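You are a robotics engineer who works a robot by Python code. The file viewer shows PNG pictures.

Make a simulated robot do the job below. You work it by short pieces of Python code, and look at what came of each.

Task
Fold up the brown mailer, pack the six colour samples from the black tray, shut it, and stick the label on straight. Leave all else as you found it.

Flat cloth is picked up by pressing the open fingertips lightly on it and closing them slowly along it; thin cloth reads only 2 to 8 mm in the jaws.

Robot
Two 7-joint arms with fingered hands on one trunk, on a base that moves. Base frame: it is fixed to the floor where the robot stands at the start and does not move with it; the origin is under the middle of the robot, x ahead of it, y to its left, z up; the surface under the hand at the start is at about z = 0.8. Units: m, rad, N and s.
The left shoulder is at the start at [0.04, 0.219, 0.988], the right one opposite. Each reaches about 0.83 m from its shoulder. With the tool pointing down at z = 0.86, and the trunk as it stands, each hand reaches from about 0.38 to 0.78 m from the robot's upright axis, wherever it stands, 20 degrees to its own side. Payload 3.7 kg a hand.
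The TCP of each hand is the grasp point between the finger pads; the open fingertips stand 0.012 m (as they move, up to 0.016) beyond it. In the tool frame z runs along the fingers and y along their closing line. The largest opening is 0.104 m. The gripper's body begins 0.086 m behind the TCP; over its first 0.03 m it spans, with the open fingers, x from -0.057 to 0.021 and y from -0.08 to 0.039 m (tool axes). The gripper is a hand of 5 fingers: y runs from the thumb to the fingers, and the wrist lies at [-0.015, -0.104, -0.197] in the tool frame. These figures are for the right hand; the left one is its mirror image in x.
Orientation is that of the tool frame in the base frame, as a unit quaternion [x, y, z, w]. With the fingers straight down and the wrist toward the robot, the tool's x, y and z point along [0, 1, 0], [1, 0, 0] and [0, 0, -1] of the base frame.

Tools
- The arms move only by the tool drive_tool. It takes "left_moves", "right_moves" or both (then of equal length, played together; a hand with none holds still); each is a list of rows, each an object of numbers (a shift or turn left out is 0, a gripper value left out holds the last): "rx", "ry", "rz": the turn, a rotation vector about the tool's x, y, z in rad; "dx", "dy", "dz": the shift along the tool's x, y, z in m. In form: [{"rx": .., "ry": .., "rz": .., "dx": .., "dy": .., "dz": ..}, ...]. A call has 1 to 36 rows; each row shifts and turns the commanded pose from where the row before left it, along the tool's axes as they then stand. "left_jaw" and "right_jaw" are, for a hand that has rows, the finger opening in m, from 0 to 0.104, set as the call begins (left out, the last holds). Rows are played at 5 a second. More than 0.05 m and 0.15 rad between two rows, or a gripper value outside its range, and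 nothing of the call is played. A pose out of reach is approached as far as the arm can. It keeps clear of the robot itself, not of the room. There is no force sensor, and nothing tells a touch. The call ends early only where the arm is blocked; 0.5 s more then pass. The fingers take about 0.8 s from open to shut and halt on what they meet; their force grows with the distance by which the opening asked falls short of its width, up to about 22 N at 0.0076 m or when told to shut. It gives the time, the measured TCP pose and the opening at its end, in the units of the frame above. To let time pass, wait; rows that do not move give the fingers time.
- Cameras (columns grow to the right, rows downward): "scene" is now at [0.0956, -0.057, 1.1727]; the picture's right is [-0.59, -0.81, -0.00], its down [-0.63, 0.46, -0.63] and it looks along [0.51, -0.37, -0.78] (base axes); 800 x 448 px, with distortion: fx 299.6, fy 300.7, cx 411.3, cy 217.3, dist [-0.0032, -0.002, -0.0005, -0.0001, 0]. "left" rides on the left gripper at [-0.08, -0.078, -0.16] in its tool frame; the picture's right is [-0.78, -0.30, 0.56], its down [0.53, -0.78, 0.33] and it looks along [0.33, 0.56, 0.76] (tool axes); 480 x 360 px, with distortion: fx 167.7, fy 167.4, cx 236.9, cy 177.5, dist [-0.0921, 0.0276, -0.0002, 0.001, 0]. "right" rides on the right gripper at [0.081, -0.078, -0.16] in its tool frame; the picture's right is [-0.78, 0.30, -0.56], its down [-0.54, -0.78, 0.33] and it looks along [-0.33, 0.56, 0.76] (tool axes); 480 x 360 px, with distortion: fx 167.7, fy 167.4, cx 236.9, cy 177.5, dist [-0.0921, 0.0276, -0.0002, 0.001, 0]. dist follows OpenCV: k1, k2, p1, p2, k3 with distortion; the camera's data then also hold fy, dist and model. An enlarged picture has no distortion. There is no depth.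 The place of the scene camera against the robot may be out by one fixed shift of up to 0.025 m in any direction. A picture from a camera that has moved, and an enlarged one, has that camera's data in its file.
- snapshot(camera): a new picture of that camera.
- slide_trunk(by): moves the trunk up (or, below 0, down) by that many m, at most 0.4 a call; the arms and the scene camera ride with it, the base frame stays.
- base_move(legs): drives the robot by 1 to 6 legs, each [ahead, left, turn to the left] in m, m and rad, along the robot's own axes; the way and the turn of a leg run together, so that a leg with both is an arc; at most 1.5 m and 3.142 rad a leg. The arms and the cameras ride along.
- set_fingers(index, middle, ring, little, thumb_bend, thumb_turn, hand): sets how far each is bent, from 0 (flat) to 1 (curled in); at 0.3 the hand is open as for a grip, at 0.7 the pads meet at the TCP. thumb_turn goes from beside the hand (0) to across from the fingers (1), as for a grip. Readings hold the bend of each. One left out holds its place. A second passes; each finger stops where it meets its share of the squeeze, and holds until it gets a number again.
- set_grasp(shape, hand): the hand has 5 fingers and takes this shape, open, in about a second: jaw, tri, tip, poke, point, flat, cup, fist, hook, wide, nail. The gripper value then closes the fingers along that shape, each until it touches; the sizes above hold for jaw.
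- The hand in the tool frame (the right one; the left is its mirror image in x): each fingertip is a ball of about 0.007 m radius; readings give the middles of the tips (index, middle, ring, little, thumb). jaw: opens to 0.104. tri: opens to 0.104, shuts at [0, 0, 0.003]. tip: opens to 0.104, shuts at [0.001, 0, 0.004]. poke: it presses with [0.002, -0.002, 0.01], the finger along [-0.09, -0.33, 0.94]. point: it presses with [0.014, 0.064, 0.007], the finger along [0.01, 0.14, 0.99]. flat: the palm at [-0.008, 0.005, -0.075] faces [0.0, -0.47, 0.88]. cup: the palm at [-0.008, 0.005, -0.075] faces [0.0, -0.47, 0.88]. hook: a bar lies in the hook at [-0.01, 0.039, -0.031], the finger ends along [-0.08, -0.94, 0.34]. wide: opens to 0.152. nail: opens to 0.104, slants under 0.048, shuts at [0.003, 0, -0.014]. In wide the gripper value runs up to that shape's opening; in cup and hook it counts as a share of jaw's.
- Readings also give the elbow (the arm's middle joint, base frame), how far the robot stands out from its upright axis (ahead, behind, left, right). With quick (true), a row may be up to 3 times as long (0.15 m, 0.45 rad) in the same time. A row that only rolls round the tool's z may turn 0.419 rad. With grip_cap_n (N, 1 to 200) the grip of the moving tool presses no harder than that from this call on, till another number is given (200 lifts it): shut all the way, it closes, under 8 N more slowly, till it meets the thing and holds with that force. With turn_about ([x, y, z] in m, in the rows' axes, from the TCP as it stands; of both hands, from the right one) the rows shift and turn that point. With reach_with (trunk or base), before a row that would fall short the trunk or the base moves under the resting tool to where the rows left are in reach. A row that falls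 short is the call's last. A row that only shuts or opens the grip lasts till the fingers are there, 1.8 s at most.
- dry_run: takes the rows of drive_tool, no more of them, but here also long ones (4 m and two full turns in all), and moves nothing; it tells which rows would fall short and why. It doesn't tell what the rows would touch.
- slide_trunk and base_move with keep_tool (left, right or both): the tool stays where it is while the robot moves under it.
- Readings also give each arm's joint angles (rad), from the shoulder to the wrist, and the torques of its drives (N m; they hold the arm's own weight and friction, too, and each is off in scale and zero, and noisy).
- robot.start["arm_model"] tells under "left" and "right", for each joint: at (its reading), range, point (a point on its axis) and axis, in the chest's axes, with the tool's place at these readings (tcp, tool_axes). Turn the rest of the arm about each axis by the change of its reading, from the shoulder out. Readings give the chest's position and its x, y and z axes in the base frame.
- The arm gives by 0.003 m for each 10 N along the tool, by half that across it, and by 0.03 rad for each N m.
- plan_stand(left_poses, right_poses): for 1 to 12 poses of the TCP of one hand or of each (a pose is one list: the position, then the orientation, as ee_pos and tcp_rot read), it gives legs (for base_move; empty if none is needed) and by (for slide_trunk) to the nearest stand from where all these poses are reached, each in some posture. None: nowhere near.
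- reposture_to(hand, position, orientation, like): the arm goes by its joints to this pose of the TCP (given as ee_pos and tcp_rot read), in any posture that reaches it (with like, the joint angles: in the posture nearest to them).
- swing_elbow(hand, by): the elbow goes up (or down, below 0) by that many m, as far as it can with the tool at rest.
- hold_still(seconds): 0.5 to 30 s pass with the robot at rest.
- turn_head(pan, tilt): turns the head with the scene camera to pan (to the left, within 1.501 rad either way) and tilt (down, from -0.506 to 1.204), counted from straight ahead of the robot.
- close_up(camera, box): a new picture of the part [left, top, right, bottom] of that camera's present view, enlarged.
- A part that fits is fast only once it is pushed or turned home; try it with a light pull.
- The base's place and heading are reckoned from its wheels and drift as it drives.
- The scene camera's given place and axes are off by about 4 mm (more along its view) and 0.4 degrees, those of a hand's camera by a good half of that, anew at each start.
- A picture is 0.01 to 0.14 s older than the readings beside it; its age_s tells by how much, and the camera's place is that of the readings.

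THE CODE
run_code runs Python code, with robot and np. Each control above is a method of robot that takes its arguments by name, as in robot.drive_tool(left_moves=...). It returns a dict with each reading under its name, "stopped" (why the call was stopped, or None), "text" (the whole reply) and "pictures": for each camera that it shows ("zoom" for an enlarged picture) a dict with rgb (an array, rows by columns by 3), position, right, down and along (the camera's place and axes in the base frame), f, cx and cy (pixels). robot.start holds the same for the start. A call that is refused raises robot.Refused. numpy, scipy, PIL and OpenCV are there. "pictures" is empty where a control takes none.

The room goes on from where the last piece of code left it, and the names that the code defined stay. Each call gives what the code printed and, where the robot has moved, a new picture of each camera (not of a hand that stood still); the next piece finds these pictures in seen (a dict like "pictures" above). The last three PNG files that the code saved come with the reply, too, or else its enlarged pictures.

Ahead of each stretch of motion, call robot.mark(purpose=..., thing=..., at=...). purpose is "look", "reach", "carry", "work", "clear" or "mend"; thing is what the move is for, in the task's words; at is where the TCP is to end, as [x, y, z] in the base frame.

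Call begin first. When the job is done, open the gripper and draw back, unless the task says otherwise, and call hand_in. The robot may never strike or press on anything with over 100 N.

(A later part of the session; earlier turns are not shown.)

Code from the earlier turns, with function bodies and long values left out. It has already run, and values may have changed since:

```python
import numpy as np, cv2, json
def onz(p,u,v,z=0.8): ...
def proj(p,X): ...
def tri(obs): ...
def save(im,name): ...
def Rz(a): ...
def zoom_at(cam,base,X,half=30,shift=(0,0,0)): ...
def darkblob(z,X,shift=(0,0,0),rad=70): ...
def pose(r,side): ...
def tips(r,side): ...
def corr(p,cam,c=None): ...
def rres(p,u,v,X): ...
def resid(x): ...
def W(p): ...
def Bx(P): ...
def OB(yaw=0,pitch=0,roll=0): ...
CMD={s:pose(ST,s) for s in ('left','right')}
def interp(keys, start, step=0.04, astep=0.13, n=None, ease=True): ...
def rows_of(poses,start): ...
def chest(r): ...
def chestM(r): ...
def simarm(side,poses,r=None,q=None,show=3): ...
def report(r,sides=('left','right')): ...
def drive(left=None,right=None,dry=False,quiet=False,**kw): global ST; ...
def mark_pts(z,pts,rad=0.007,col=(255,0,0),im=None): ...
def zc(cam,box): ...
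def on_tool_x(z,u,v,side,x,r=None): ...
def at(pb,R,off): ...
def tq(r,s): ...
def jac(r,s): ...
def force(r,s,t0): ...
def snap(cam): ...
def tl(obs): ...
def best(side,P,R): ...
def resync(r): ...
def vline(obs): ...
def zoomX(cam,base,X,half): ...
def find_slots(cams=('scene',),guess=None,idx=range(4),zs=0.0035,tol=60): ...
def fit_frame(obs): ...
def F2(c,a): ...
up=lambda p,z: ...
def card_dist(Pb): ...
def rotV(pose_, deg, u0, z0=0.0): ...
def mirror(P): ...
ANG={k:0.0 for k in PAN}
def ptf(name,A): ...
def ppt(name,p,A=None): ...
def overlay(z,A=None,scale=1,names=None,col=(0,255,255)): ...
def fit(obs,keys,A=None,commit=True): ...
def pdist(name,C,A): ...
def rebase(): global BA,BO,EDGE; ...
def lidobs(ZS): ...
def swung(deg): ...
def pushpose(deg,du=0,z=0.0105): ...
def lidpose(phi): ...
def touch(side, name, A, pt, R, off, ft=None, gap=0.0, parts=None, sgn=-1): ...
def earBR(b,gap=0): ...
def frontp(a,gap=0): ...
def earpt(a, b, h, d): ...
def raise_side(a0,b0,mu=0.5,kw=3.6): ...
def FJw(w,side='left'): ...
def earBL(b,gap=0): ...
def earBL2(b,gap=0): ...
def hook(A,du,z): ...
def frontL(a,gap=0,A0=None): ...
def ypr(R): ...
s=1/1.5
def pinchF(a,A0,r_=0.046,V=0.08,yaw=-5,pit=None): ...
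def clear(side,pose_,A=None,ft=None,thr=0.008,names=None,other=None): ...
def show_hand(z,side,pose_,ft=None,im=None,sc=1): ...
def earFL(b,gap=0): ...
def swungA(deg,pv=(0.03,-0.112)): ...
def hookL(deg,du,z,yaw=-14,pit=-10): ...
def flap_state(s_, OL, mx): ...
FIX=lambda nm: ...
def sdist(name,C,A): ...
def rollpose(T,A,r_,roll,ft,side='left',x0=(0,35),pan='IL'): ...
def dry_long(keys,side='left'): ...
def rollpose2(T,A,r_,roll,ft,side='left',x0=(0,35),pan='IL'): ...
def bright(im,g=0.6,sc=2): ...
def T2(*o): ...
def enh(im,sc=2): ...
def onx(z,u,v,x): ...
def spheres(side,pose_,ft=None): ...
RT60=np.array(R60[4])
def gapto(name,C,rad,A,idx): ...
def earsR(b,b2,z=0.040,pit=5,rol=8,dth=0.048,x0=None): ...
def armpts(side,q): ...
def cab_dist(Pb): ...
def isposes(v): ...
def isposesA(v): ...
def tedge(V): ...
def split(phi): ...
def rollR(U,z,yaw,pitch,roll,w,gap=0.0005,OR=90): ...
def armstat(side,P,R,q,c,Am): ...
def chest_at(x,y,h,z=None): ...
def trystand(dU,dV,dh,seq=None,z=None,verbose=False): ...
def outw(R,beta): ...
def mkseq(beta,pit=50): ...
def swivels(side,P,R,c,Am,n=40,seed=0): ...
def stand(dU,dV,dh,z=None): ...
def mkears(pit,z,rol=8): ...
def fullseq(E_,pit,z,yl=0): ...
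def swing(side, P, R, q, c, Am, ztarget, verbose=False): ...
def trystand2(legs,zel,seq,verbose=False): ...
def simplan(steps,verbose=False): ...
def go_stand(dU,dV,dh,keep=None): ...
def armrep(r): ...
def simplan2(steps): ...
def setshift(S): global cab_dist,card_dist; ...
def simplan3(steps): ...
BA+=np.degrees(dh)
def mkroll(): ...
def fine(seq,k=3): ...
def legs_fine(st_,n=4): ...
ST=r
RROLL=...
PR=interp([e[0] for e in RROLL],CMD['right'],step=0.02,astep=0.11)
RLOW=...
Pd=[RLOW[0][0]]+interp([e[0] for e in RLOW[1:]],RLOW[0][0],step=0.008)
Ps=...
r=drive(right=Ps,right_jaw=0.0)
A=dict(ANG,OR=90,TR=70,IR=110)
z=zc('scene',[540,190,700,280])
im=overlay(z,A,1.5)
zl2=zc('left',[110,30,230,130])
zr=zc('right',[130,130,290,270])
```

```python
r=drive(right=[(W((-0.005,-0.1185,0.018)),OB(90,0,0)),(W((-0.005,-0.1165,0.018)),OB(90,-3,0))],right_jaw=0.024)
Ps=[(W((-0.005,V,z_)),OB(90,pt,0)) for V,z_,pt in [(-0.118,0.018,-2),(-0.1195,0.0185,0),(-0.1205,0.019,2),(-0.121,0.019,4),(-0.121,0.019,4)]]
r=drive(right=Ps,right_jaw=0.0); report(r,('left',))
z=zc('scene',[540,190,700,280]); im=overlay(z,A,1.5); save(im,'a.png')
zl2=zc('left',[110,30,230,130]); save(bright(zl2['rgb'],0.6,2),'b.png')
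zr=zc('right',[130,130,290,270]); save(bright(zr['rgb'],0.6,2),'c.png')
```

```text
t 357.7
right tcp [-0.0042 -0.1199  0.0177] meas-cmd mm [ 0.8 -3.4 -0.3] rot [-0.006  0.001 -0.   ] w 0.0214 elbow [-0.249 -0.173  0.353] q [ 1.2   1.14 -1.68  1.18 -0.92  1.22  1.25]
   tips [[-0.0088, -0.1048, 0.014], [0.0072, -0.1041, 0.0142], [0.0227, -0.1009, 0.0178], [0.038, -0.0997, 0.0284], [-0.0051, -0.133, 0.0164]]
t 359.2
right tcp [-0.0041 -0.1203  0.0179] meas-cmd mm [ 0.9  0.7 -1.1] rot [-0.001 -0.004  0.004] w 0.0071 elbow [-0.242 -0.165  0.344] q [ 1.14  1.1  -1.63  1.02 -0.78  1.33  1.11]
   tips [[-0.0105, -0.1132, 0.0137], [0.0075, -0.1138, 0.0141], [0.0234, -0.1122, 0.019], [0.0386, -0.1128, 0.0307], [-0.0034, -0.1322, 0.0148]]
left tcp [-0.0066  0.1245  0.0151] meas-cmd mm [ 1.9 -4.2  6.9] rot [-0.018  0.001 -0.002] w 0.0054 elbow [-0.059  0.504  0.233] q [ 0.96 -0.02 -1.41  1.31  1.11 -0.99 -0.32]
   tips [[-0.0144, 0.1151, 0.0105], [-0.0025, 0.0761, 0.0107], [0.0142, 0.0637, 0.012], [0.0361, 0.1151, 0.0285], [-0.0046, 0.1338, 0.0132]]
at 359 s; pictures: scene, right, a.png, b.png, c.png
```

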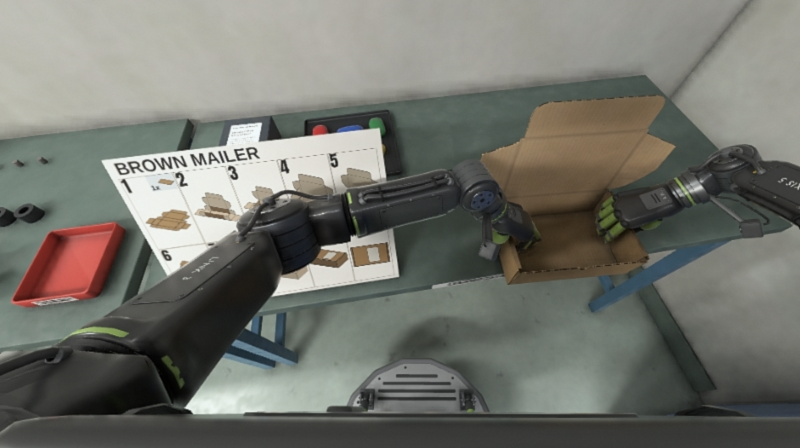

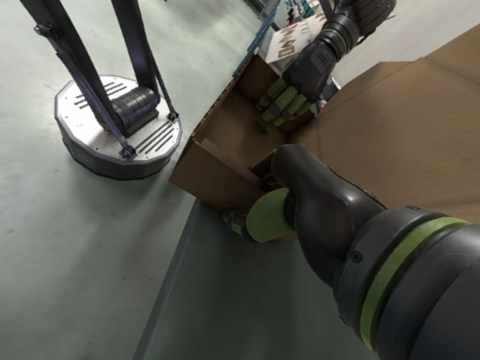

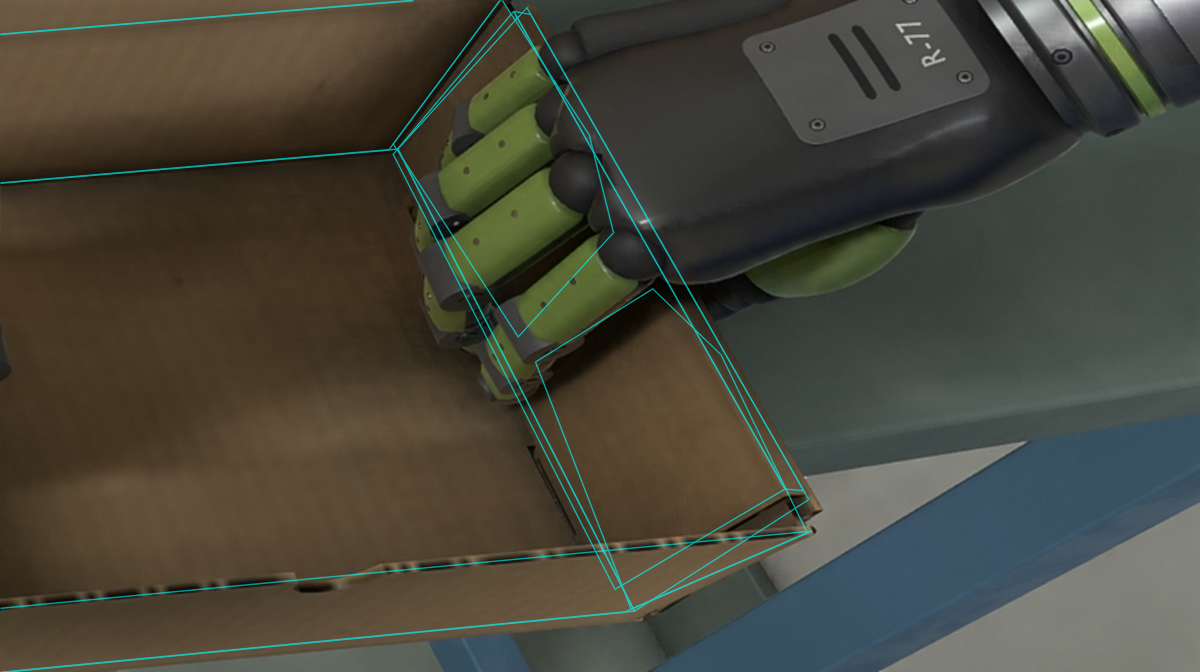

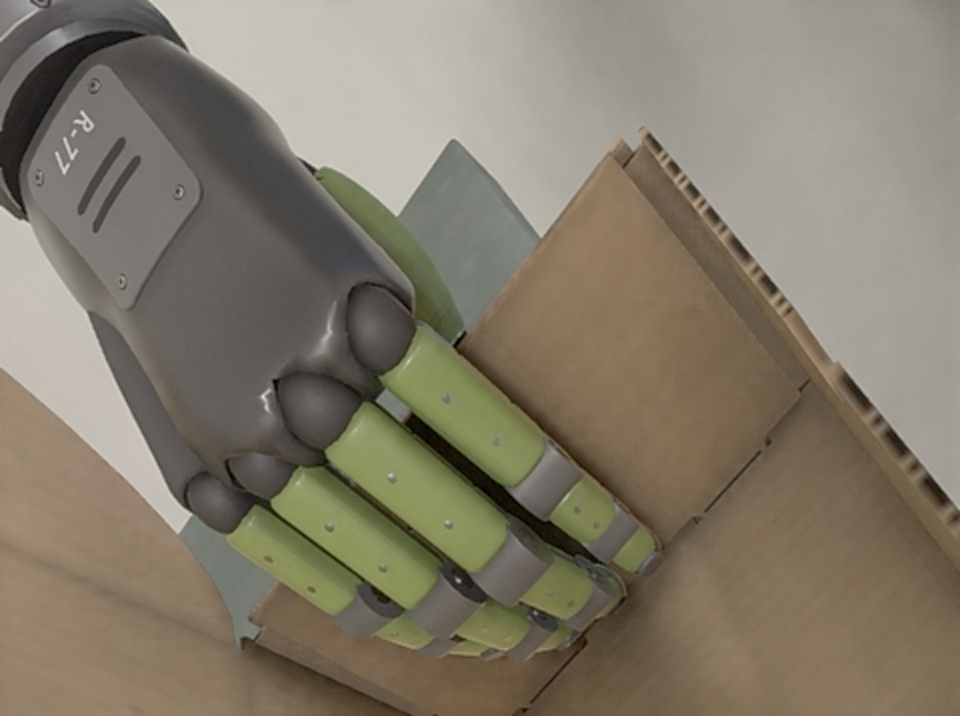

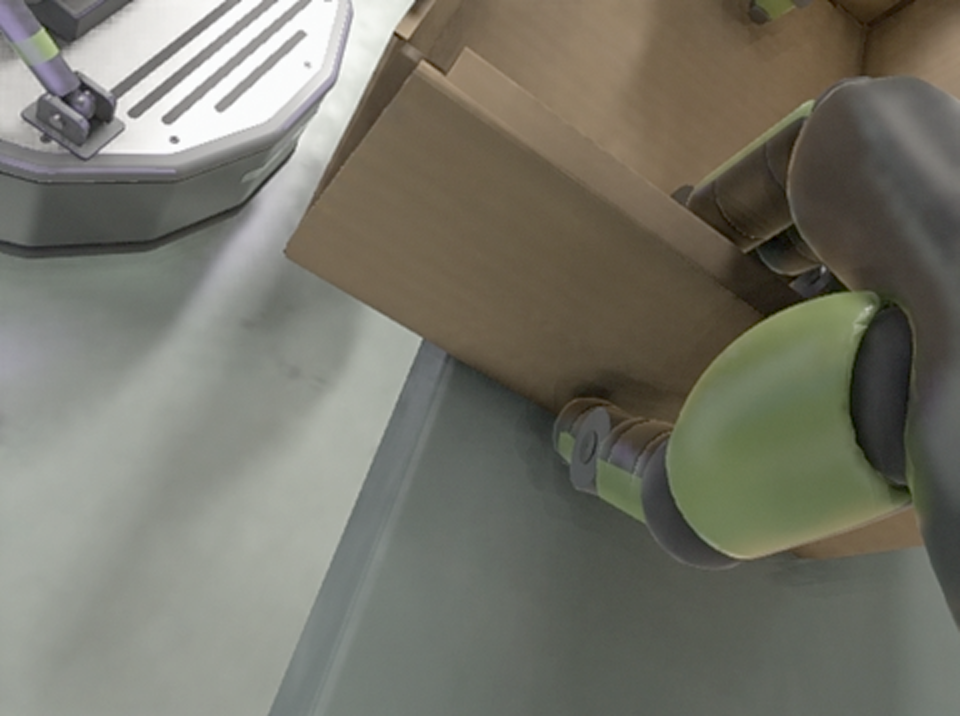

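```python
za=zc('scene',[595,240,655,274]); save(bright(za['rgb'],0.55,1.5),'a.png')
zb=zc('left',[175,72,225,110]); save(bright(zb['rgb'],0.6,2),'b.png')
zr=snap('right'); print(proj(zr,W([(-0.042,0.1194,0.003),(0.042,0.1194,0.003)])))
zd=zc('right',[215,50,295,110]); save(bright(zd['rgb'],0.55,2),'c.png')
```

```text
[[247.0235  99.1401]
 [275.8018 125.2482]]
at 359 s; pictures: a.png, b.png, c.png
```

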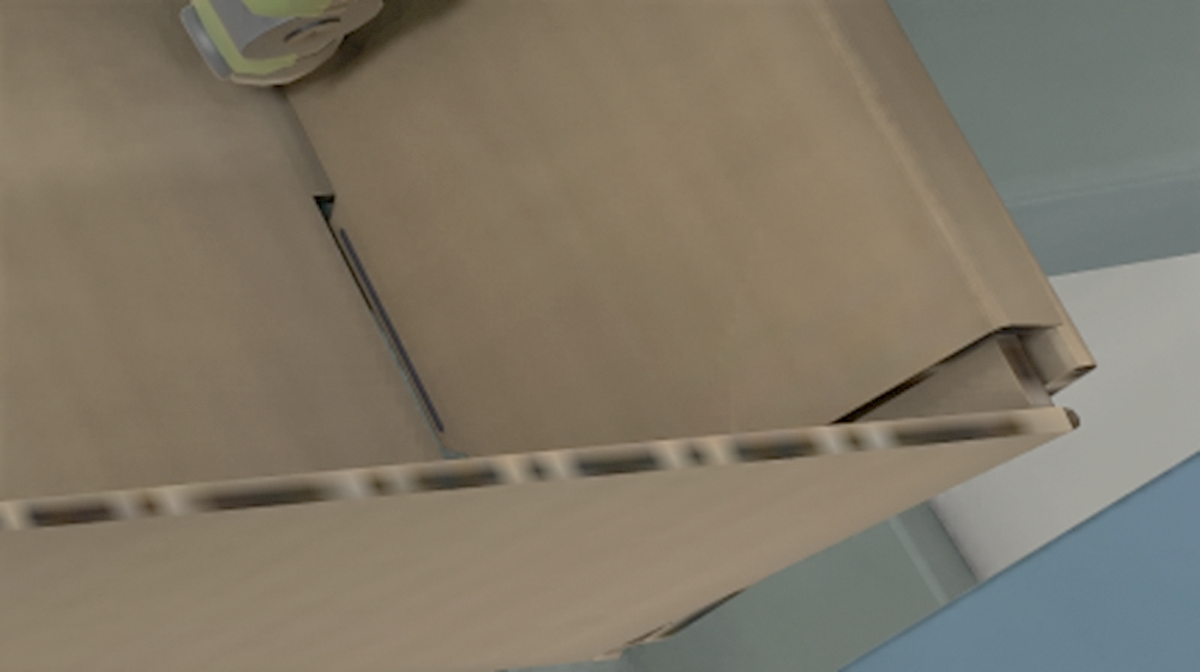

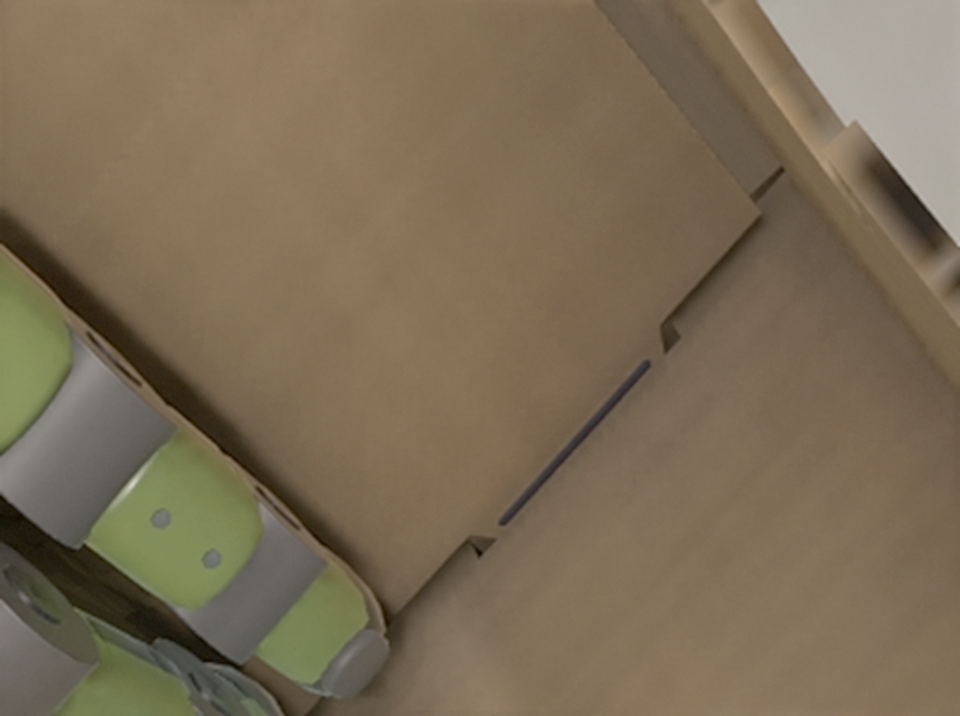

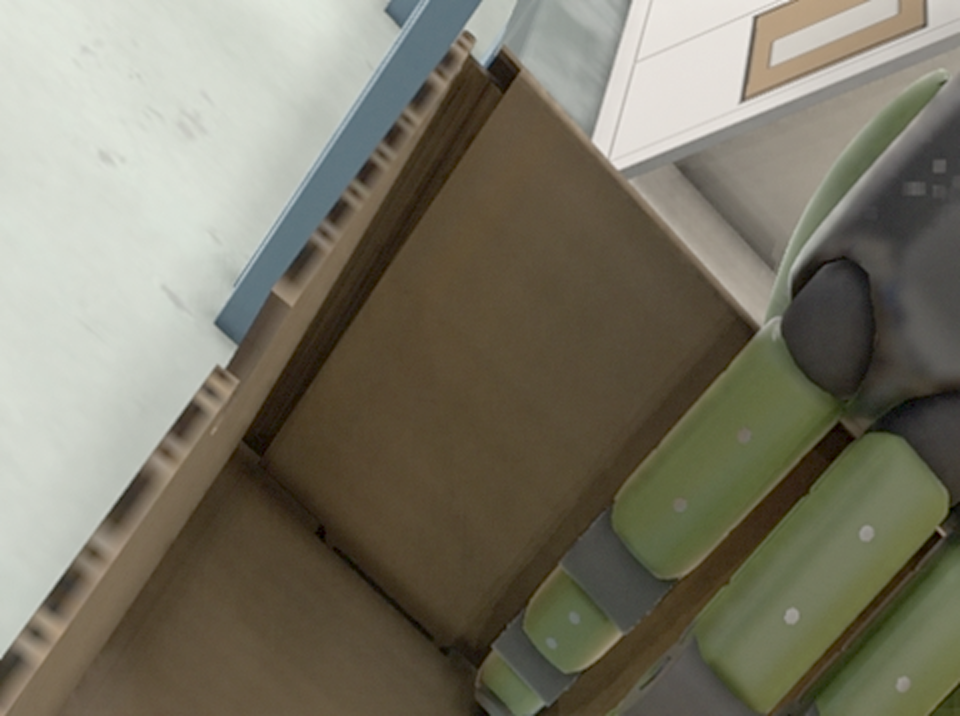

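```python
R36=FJw(0.036,'right'); RM36=(np.array(R36[0])+np.array(R36[1]))/2
Ra=OB(90,0,0)
K=[(W((-0.004,-0.1215,0.030)),OB(90,2,0)),(W((-0.004,-0.124,0.078)),Ra),at((-0.002,-0.108,0.097),Ra,RM36),at((-0.002,-0.1205,0.094),Ra,RM36)]
P=interp(K,CMD['right'],step=0.022)
A=dict(ANG,OR=90,TR=70,IR=110)
for p in P: print(Bx(p[0]).round(4),clear('right',p,A,R36,thr=0.005))
robot.mark(purpose='reach',thing='top of the right inner wall',at=P[-1][0].tolist())
r=drive(right=P,right_jaw=0.036)
za=zc('scene',[570,190,690,280]); save(bright(za['rgb'],0.6,1.5),'a.png')
zb=zc('left',[110,30,230,130]); save(bright(zb['rgb'],0.6,2),'b.png')
zr=zc('right',[160,130,300,300]); save(bright(zr['rgb'],0.6,2),'c.png')
```

```text
[-0.0041 -0.1214  0.0286] {}
[-0.004  -0.1224  0.0479] {}
[-0.004  -0.1234  0.0672] {}
[-0.0042 -0.1271  0.0859] {}
[-0.0045 -0.1361  0.1002] {}
[-0.0045 -0.1455  0.0979] {}
t 360.9
right tcp [-0.0031 -0.1449  0.0971] meas-cmd mm [ 1.4  0.6 -0.8] rot [-0.002 -0.    -0.002] w 0.0339 elbow [-0.267 -0.18   0.379] q [ 1.32  1.21 -1.61  1.15 -0.9   1.44  1.27]
   tips [[-0.0095, -0.1196, 0.0937], [0.0078, -0.1197, 0.0934], [0.0241, -0.1188, 0.0976], [0.0395, -0.117, 0.1093], [-0.0033, -0.1694, 0.0942]]
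at 361 s; pictures: scene, right, a.png, b.png, c.png
```

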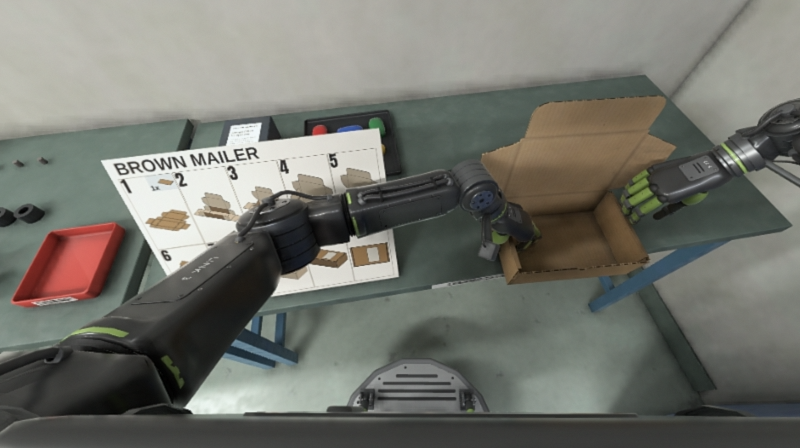

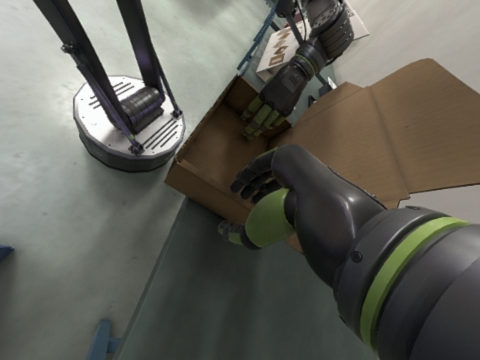

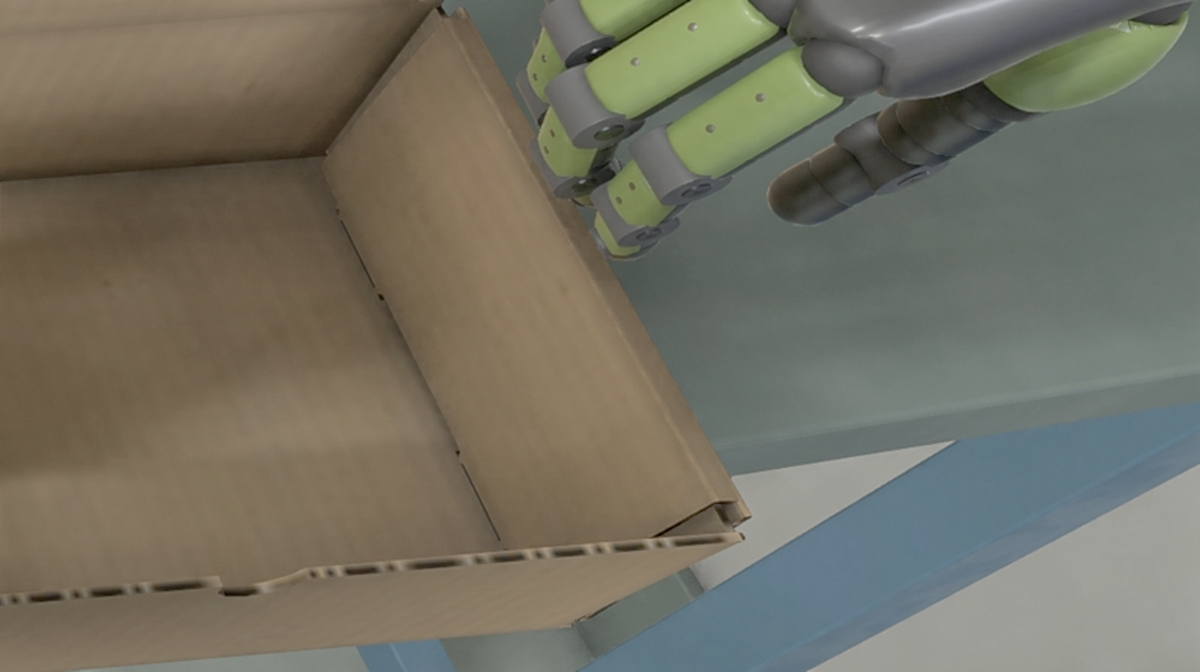

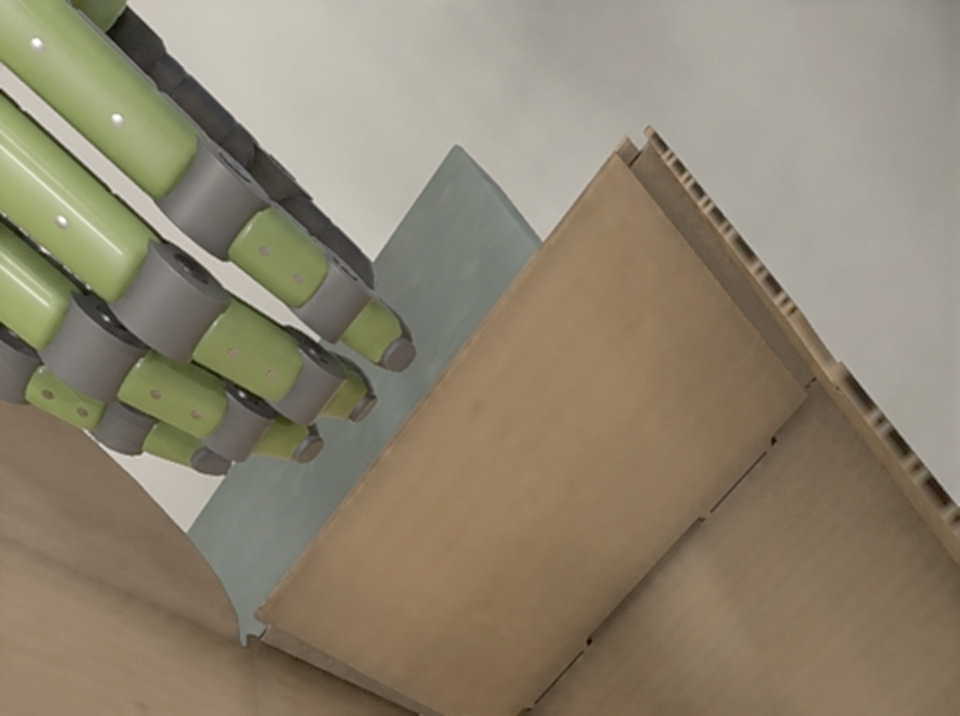

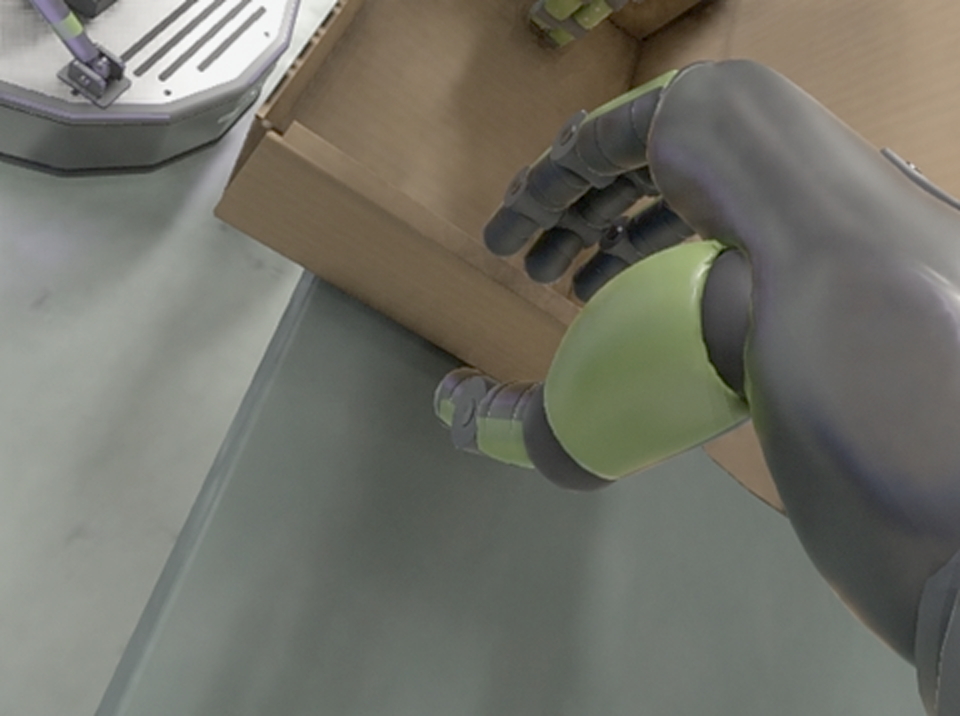

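```python
for a_,b_,c_ in [((716,502),(617,153),(295,122))]:
    print(Bx(tri([(za,a_[0]*s,a_[1]*s),(zb,b_[0]/2,b_[1]/2),(zr,c_[0]/2,c_[1]/2)])[0]) if isinstance(tri([(za,a_[0]*s,a_[1]*s),(zb,b_[0]/2,b_[1]/2),(zr,c_[0]/2,c_[1]/2)]),tuple) else Bx(tri([(za,a_[0]*s,a_[1]*s),(zb,b_[0]/2,b_[1]/2),(zr,c_[0]/2,c_[1]/2)])))
for u,v in [(295,122),(281,135),(480,243),(470,258)]: print(Bx(onz(zr,u/2,v/2,0.8775)).round(4))
```

```text
[-0.0794 -0.1181  0.0788]
[-0.0794 -0.1168  0.0775]
[-0.0807 -0.123   0.0775]
[-0.0105 -0.1172  0.0775]
[-0.0118 -0.124   0.0775]
at 361 s; pictures: none, as the robot has not moved
```

```python
t0R=np.array(ST['right_joint torques']); p,R=CMD['right']
P=[(p+Rz(BA)@np.array([0,-0.0005,-d]),R) for d in (0.006,0.011,0.015,0.018,0.018)]
robot.mark(purpose='work',thing='tabs of the right inner wall',at=P[-1][0].tolist())
r=drive(right=P); print(force(r,'right',t0R))
za2=zc('scene',[570,190,690,280]); save(bright(za2['rgb'],0.6,1.5),'a.png')
zb2=zc('left',[175,72,225,110]); save(bright(zb2['rgb'],0.6,2),'b.png')
zr2=zc('right',[160,130,300,300]); save(bright(zr2['rgb'],0.6,2),'c.png')
```

```text
t 362.4
right tcp [-0.0044 -0.1447  0.0879] meas-cmd mm [0.1 1.3 8. ] rot [ 0.016 -0.001 -0.002] w 0.0341 elbow [-0.261 -0.179  0.375] q [ 1.29  1.19 -1.6   1.11 -0.88  1.43  1.23]
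   tips [[-0.01, -0.122, 0.0849], [0.0068, -0.1205, 0.0844], [0.0227, -0.1187, 0.0888], [0.0381, -0.1171, 0.1006], [-0.0047, -0.1691, 0.0846]]
[  2.8  -0.6 -26.3]
at 363 s; pictures: scene, right, a.png, b.png, c.png
```

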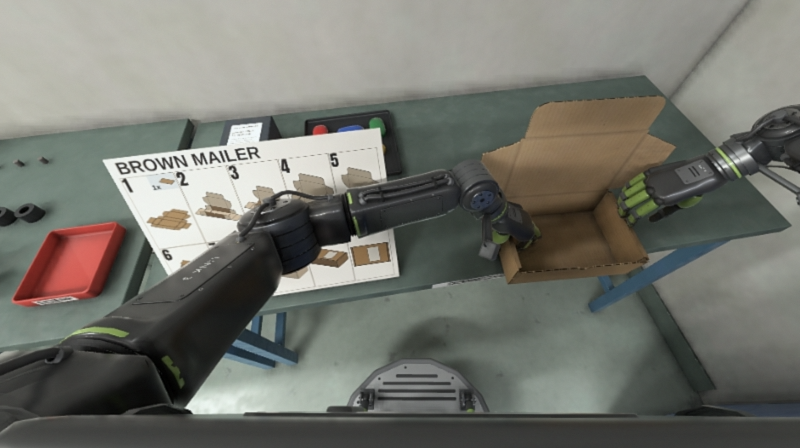

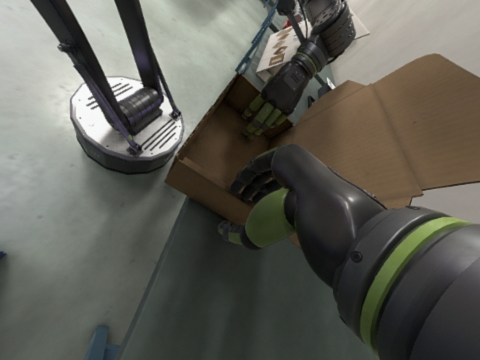

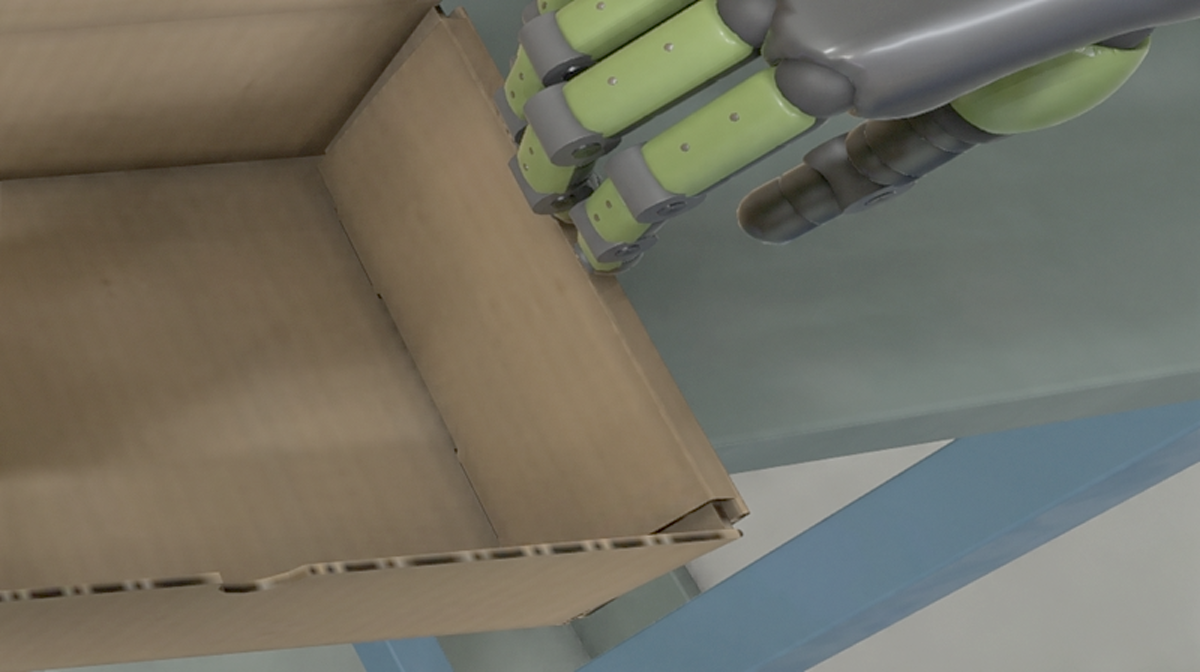

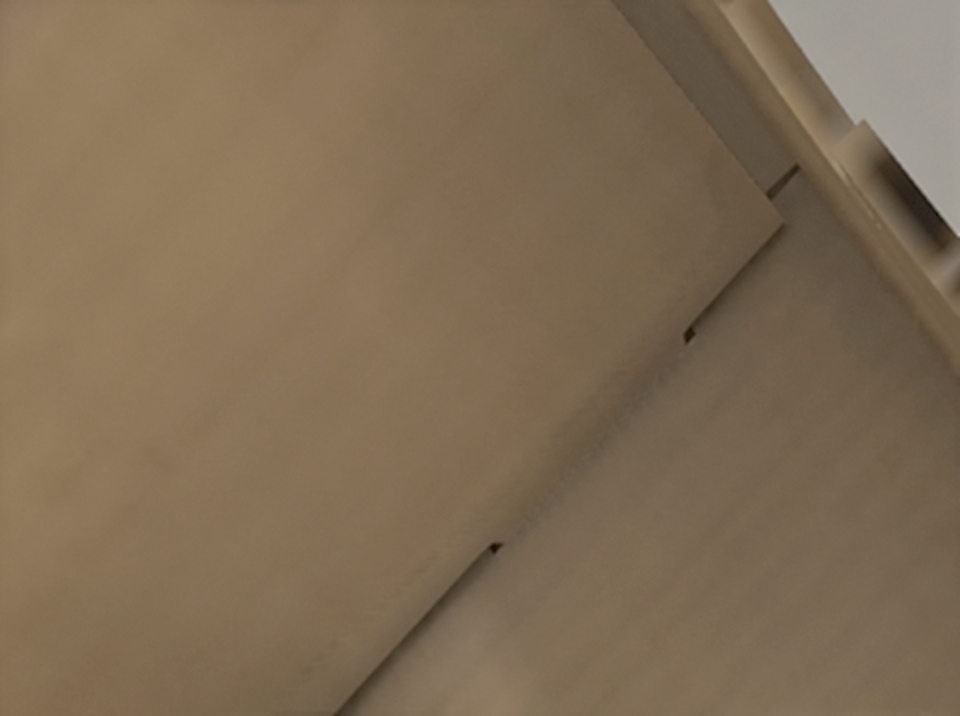

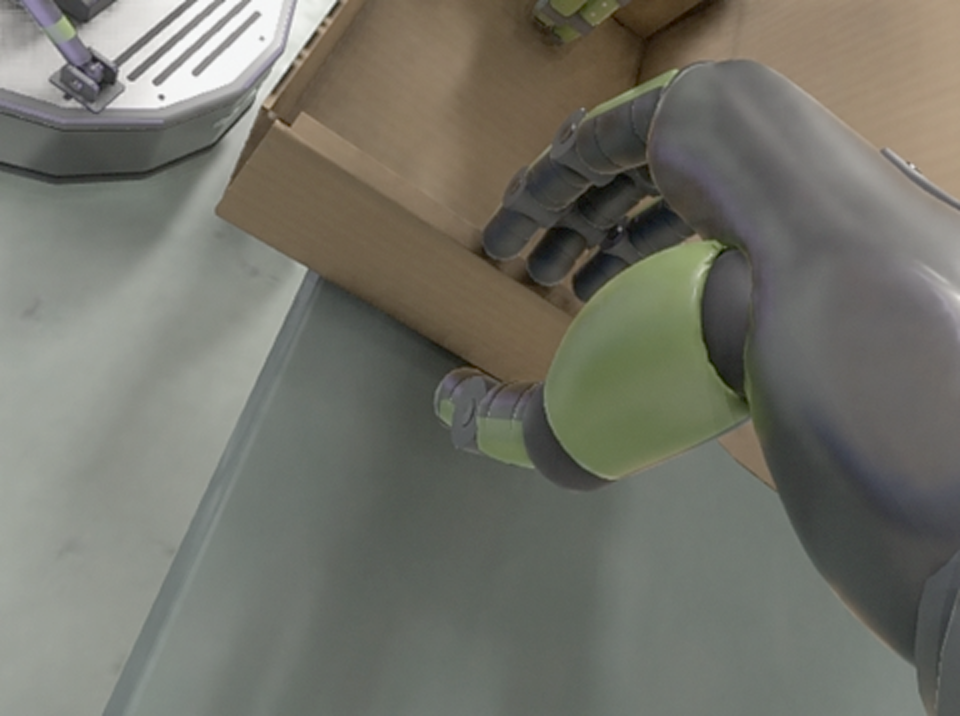

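```python
ANG.update(OR=90,TR=88,IR=92,FR=90,BR=90)
L36=FJw(0.036,'left'); LM36=(np.array(L36[0])+np.array(L36[1]))/2
La_=OB(-90,0,0)
K=[(W((-0.005,0.124,0.030)),OB(-93,-2,0)),(W((-0.004,0.126,0.078)),La_),at((-0.002,0.110,0.098),La_,LM36),at((-0.002,0.1215,0.094),La_,LM36)]
P=interp(K,CMD['left'],step=0.022)
for p in P: print(Bx(p[0]).round(4),clear('left',p,dict(ANG,TL=75,IL=105),L36,thr=0.005))
q=simarm('left',P,show=3)
robot.mark(purpose='reach',thing='top of the left inner wall',at=P[-1][0].tolist())
r=drive(left=P,left_jaw=0.036); armrep(r)
za=zc('scene',[470,200,590,290]); save(bright(za['rgb'],0.6,1.5),'a.png')
zb=zc('right',[205,50,305,140]); save(bright(zb['rgb'],0.55,2),'b.png')
zl=zc('left',[180,130,320,300]); save(bright(zl['rgb'],0.6,2),'c.png')
```

```text
[-0.0068  0.1265  0.0187] {'base': ('tip1', 3), 'table': ('tip1', 6)}
[-0.0048  0.1244  0.0399] {}
[-0.0043  0.1253  0.0616] {}
[-0.0041  0.1278  0.0829] {}
[-0.0045  0.1363  0.1015] {}
[-0.0045  0.1465  0.0979] {}
left 0 err 0.0000 marg 0.38 elbow [-0.059  0.503  0.234] card 0.104 [ 0.97 -0.02 -1.4   1.3   1.11 -1.   -0.31]
left 3 err 0.0000 marg 0.43 elbow [-0.045  0.519  0.252] card 0.120 [ 1.03  0.03 -1.34  1.47  1.1  -1.06 -0.15]
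left 5 err 0.0002 marg 0.49 elbow [-0.041  0.537  0.256] card 0.122 [ 1.04  0.09 -1.32  1.56  1.12 -1.1  -0.13]
t 365.1
left tcp [-0.0042  0.1466  0.0994] meas-cmd mm [0.3 0.1 1.5] rot [-0.002  0.002 -0.01 ] w 0.0365 elbow [-0.041  0.536  0.258] q [ 1.04  0.09 -1.3   1.56  1.12 -1.11 -0.14]
   tips [[-0.0104, 0.1217, 0.0957], [0.0065, 0.1219, 0.0954], [0.0232, 0.12, 0.0993], [0.0382, 0.1178, 0.1114], [-0.0039, 0.1726, 0.0963]]
left shoulder [-0.317  0.556  0.411] elbow [-0.041  0.538  0.255] cab 0.688 card 0.066
right shoulder [-0.361  0.12   0.412] elbow [-0.261 -0.179  0.373] cab 0.177 card 0.488
at 365 s; pictures: scene, left, a.png, b.png, c.png
```

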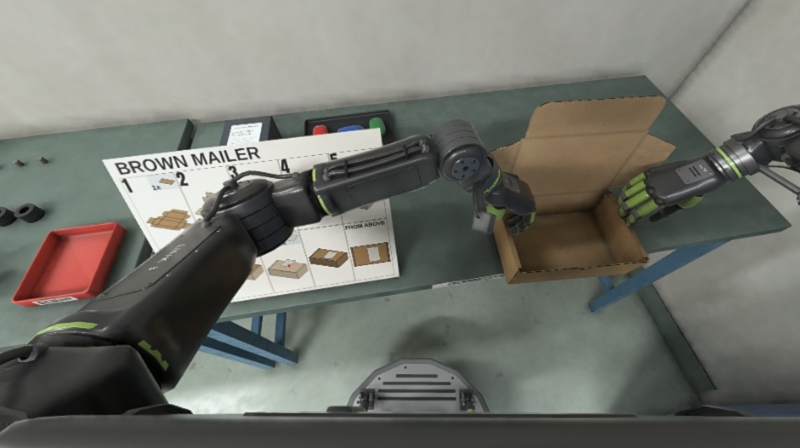

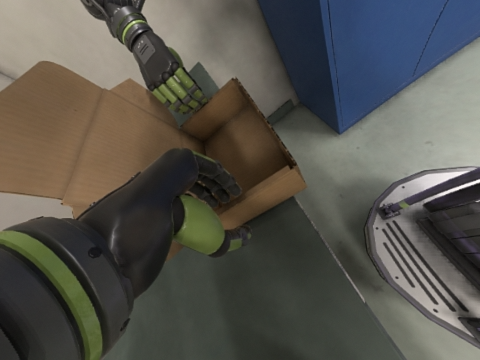

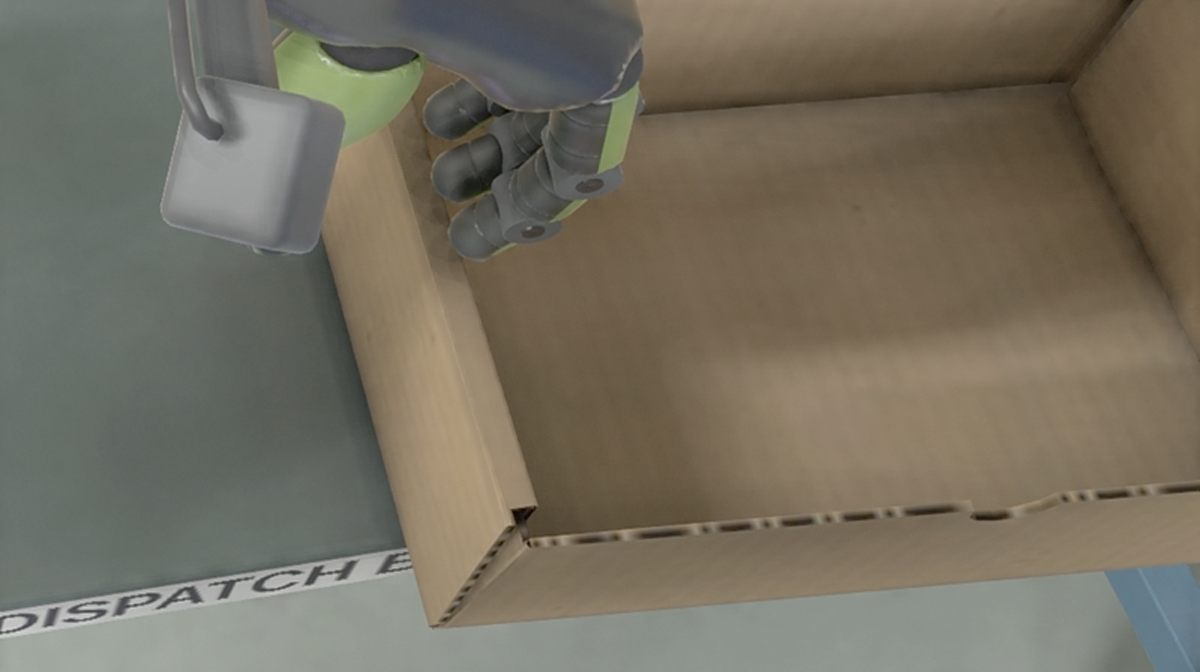

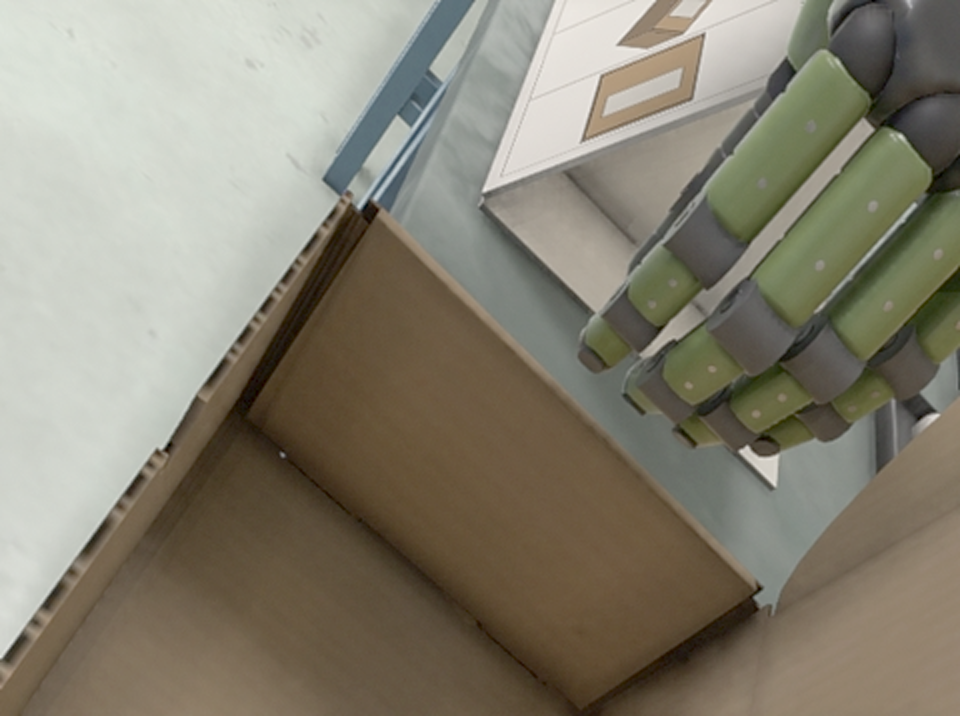

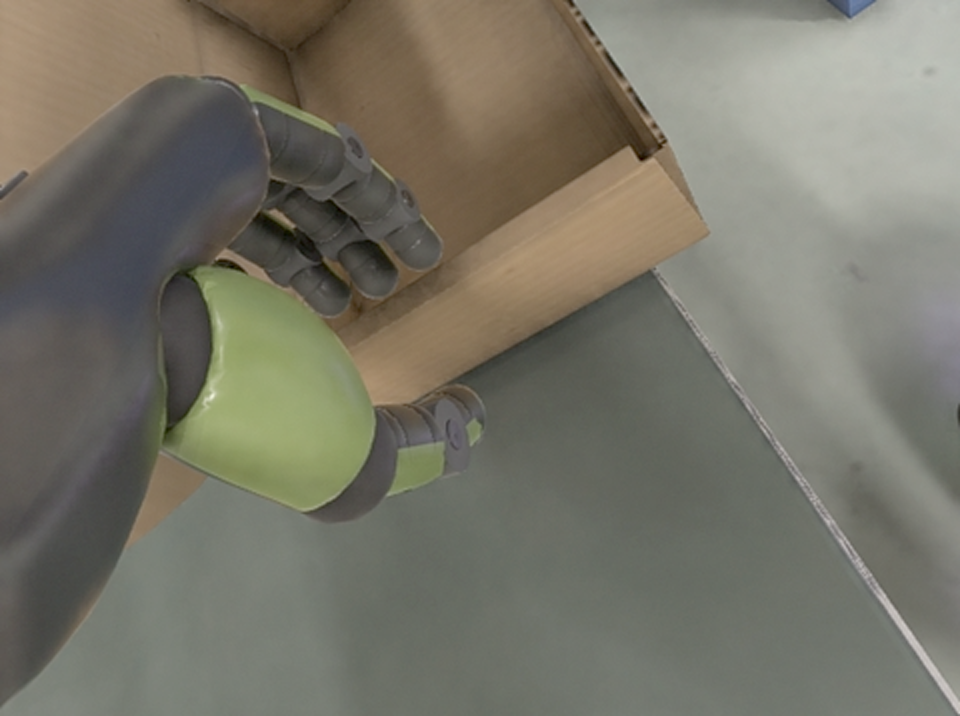

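```python
X,res_=tri([(za,537*s,505*s),(zb,383/2,213/2),(zl,629/2,147/2)]); print(Bx(X).round(4),res_)
pts_=[Bx(onz(zl,u/2,v/2,0.878)) for u,v in [(629,147),(638,163),(445,268),(458,283)]]; print(np.round(pts_,4))
Vs=pts_[2][1]+0.003; dV=Vs-0.1218; print(dV)
t0L=np.array(ST['left_joint torques']); p,R=CMD['left']
P=[(p+Rz(BA)@np.array([0,dV,-d]),R) for d in (0.006,0.011,0.016,0.019,0.019)]
assert abs(dV)<0.006
robot.mark(purpose='work',thing='tabs of the left inner wall',at=P[-1][0].tolist())
r=drive(left=P); print(force(r,'left',t0L))
zb2=zc('right',[205,50,305,140]); save(bright(zb2['rgb'],0.5,2),'b.png')
zl2=zc('left',[180,130,320,300]); save(bright(zl2['rgb'],0.6,2),'c.png')
```

```text
[-0.0766  0.1207  0.0788] [0.0013, 0.0009, 0.0005]
[[-0.0762  0.1206  0.078 ]
 [-0.0759  0.1267  0.078 ]
 [-0.0064  0.1215  0.078 ]
 [-0.0088  0.1288  0.078 ]]
0.0027369143477162933
t 366.6
left tcp [-0.0024  0.1469  0.0878] meas-cmd mm [ 2.1 -2.3  8.9] rot [-0.016  0.002 -0.006] w 0.0356 elbow [-0.041  0.54   0.254] q [ 1.02  0.1  -1.32  1.55  1.11 -1.06 -0.17]
   tips [[-0.0089, 0.1236, 0.0847], [0.0084, 0.1223, 0.0842], [0.0251, 0.1204, 0.0881], [0.0401, 0.1184, 0.1002], [-0.0023, 0.1728, 0.0844]]
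[ -0.5  -0.5 -11.4]
at 367 s; pictures: scene, left, b.png, c.png
```

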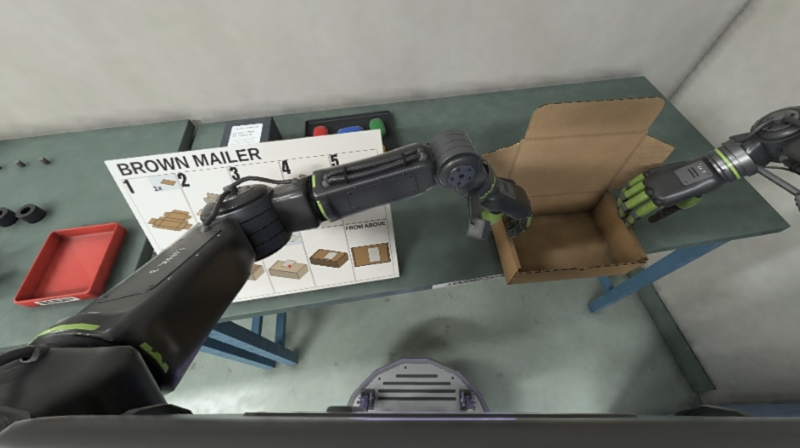

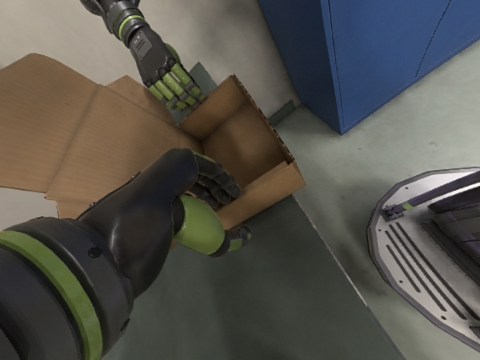

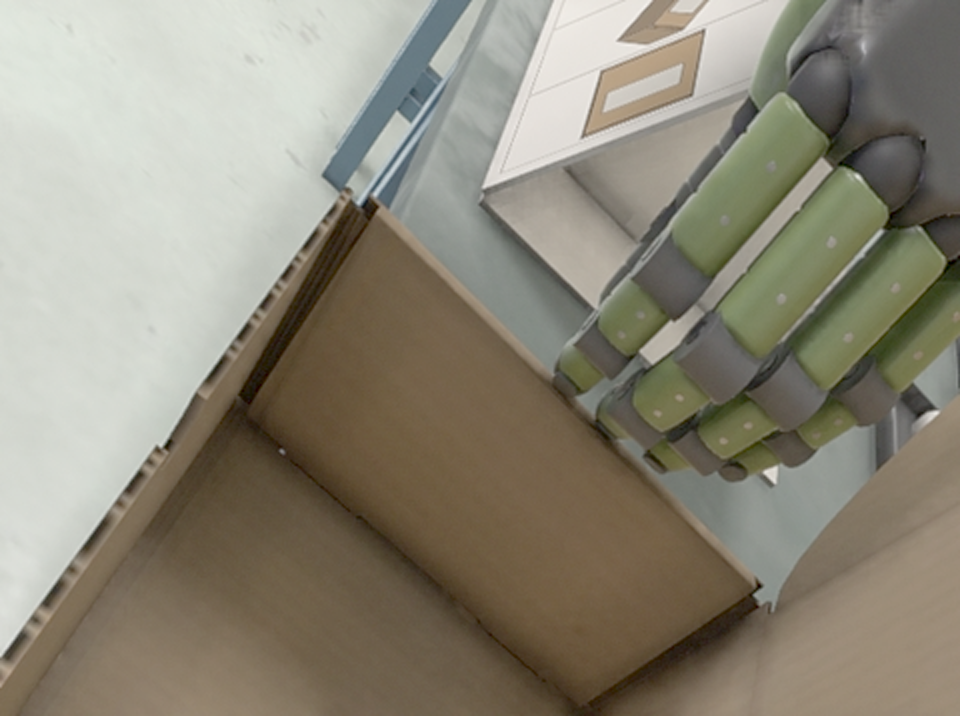

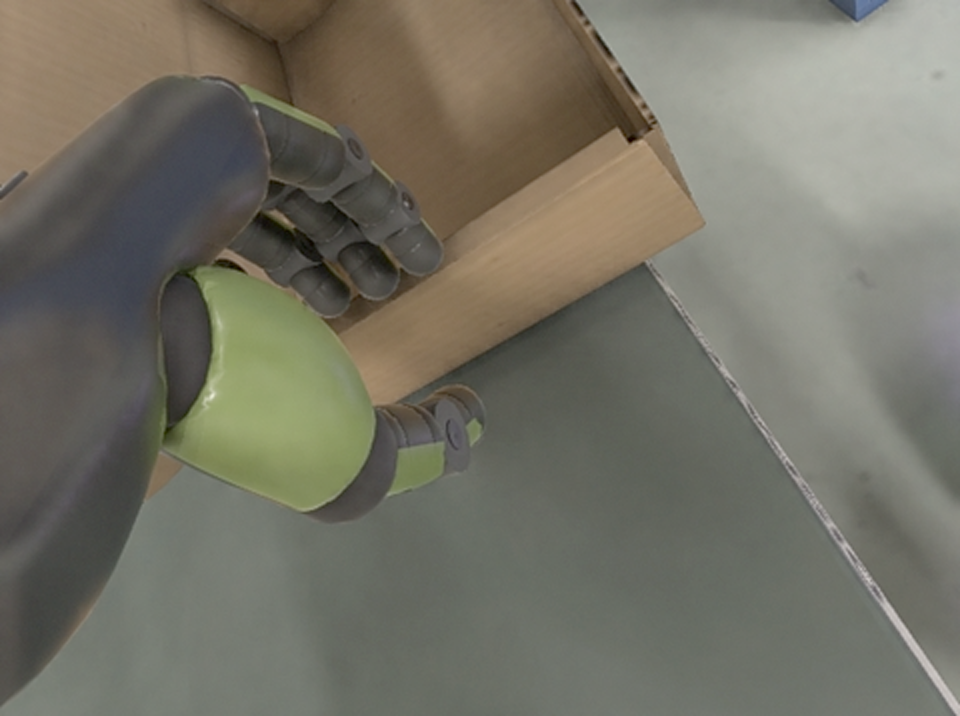

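```python
zr=snap('right'); uv=proj(zr,W([(-0.042,0.1205,0.003),(0.042,0.1205,0.003)])); print(uv)
ims=[]
for u,v in uv:
    zz=zc('right',[u-14,v-10.5,u+14,v+10.5]); ims.append(enh(zz['rgb'],1.5))
save(np.hstack(ims),'a.png')
zl=snap('left'); uv=proj(zl,W([(-0.042,-0.1185,0.003),(0.042,-0.1185,0.003)])); print(uv)
ims=[]
for u,v in uv:
    zz=zc('left',[u-14,v-10.5,u+14,v+10.5]); ims.append(enh(zz['rgb'],1.5))
save(np.hstack(ims),'b.png')
```

```text
[[234.6929 108.6672]
 [260.478  130.472 ]]
[[236.7355 111.505 ]
 [211.0002 133.3111]]
at 367 s; pictures: a.png, b.png
```

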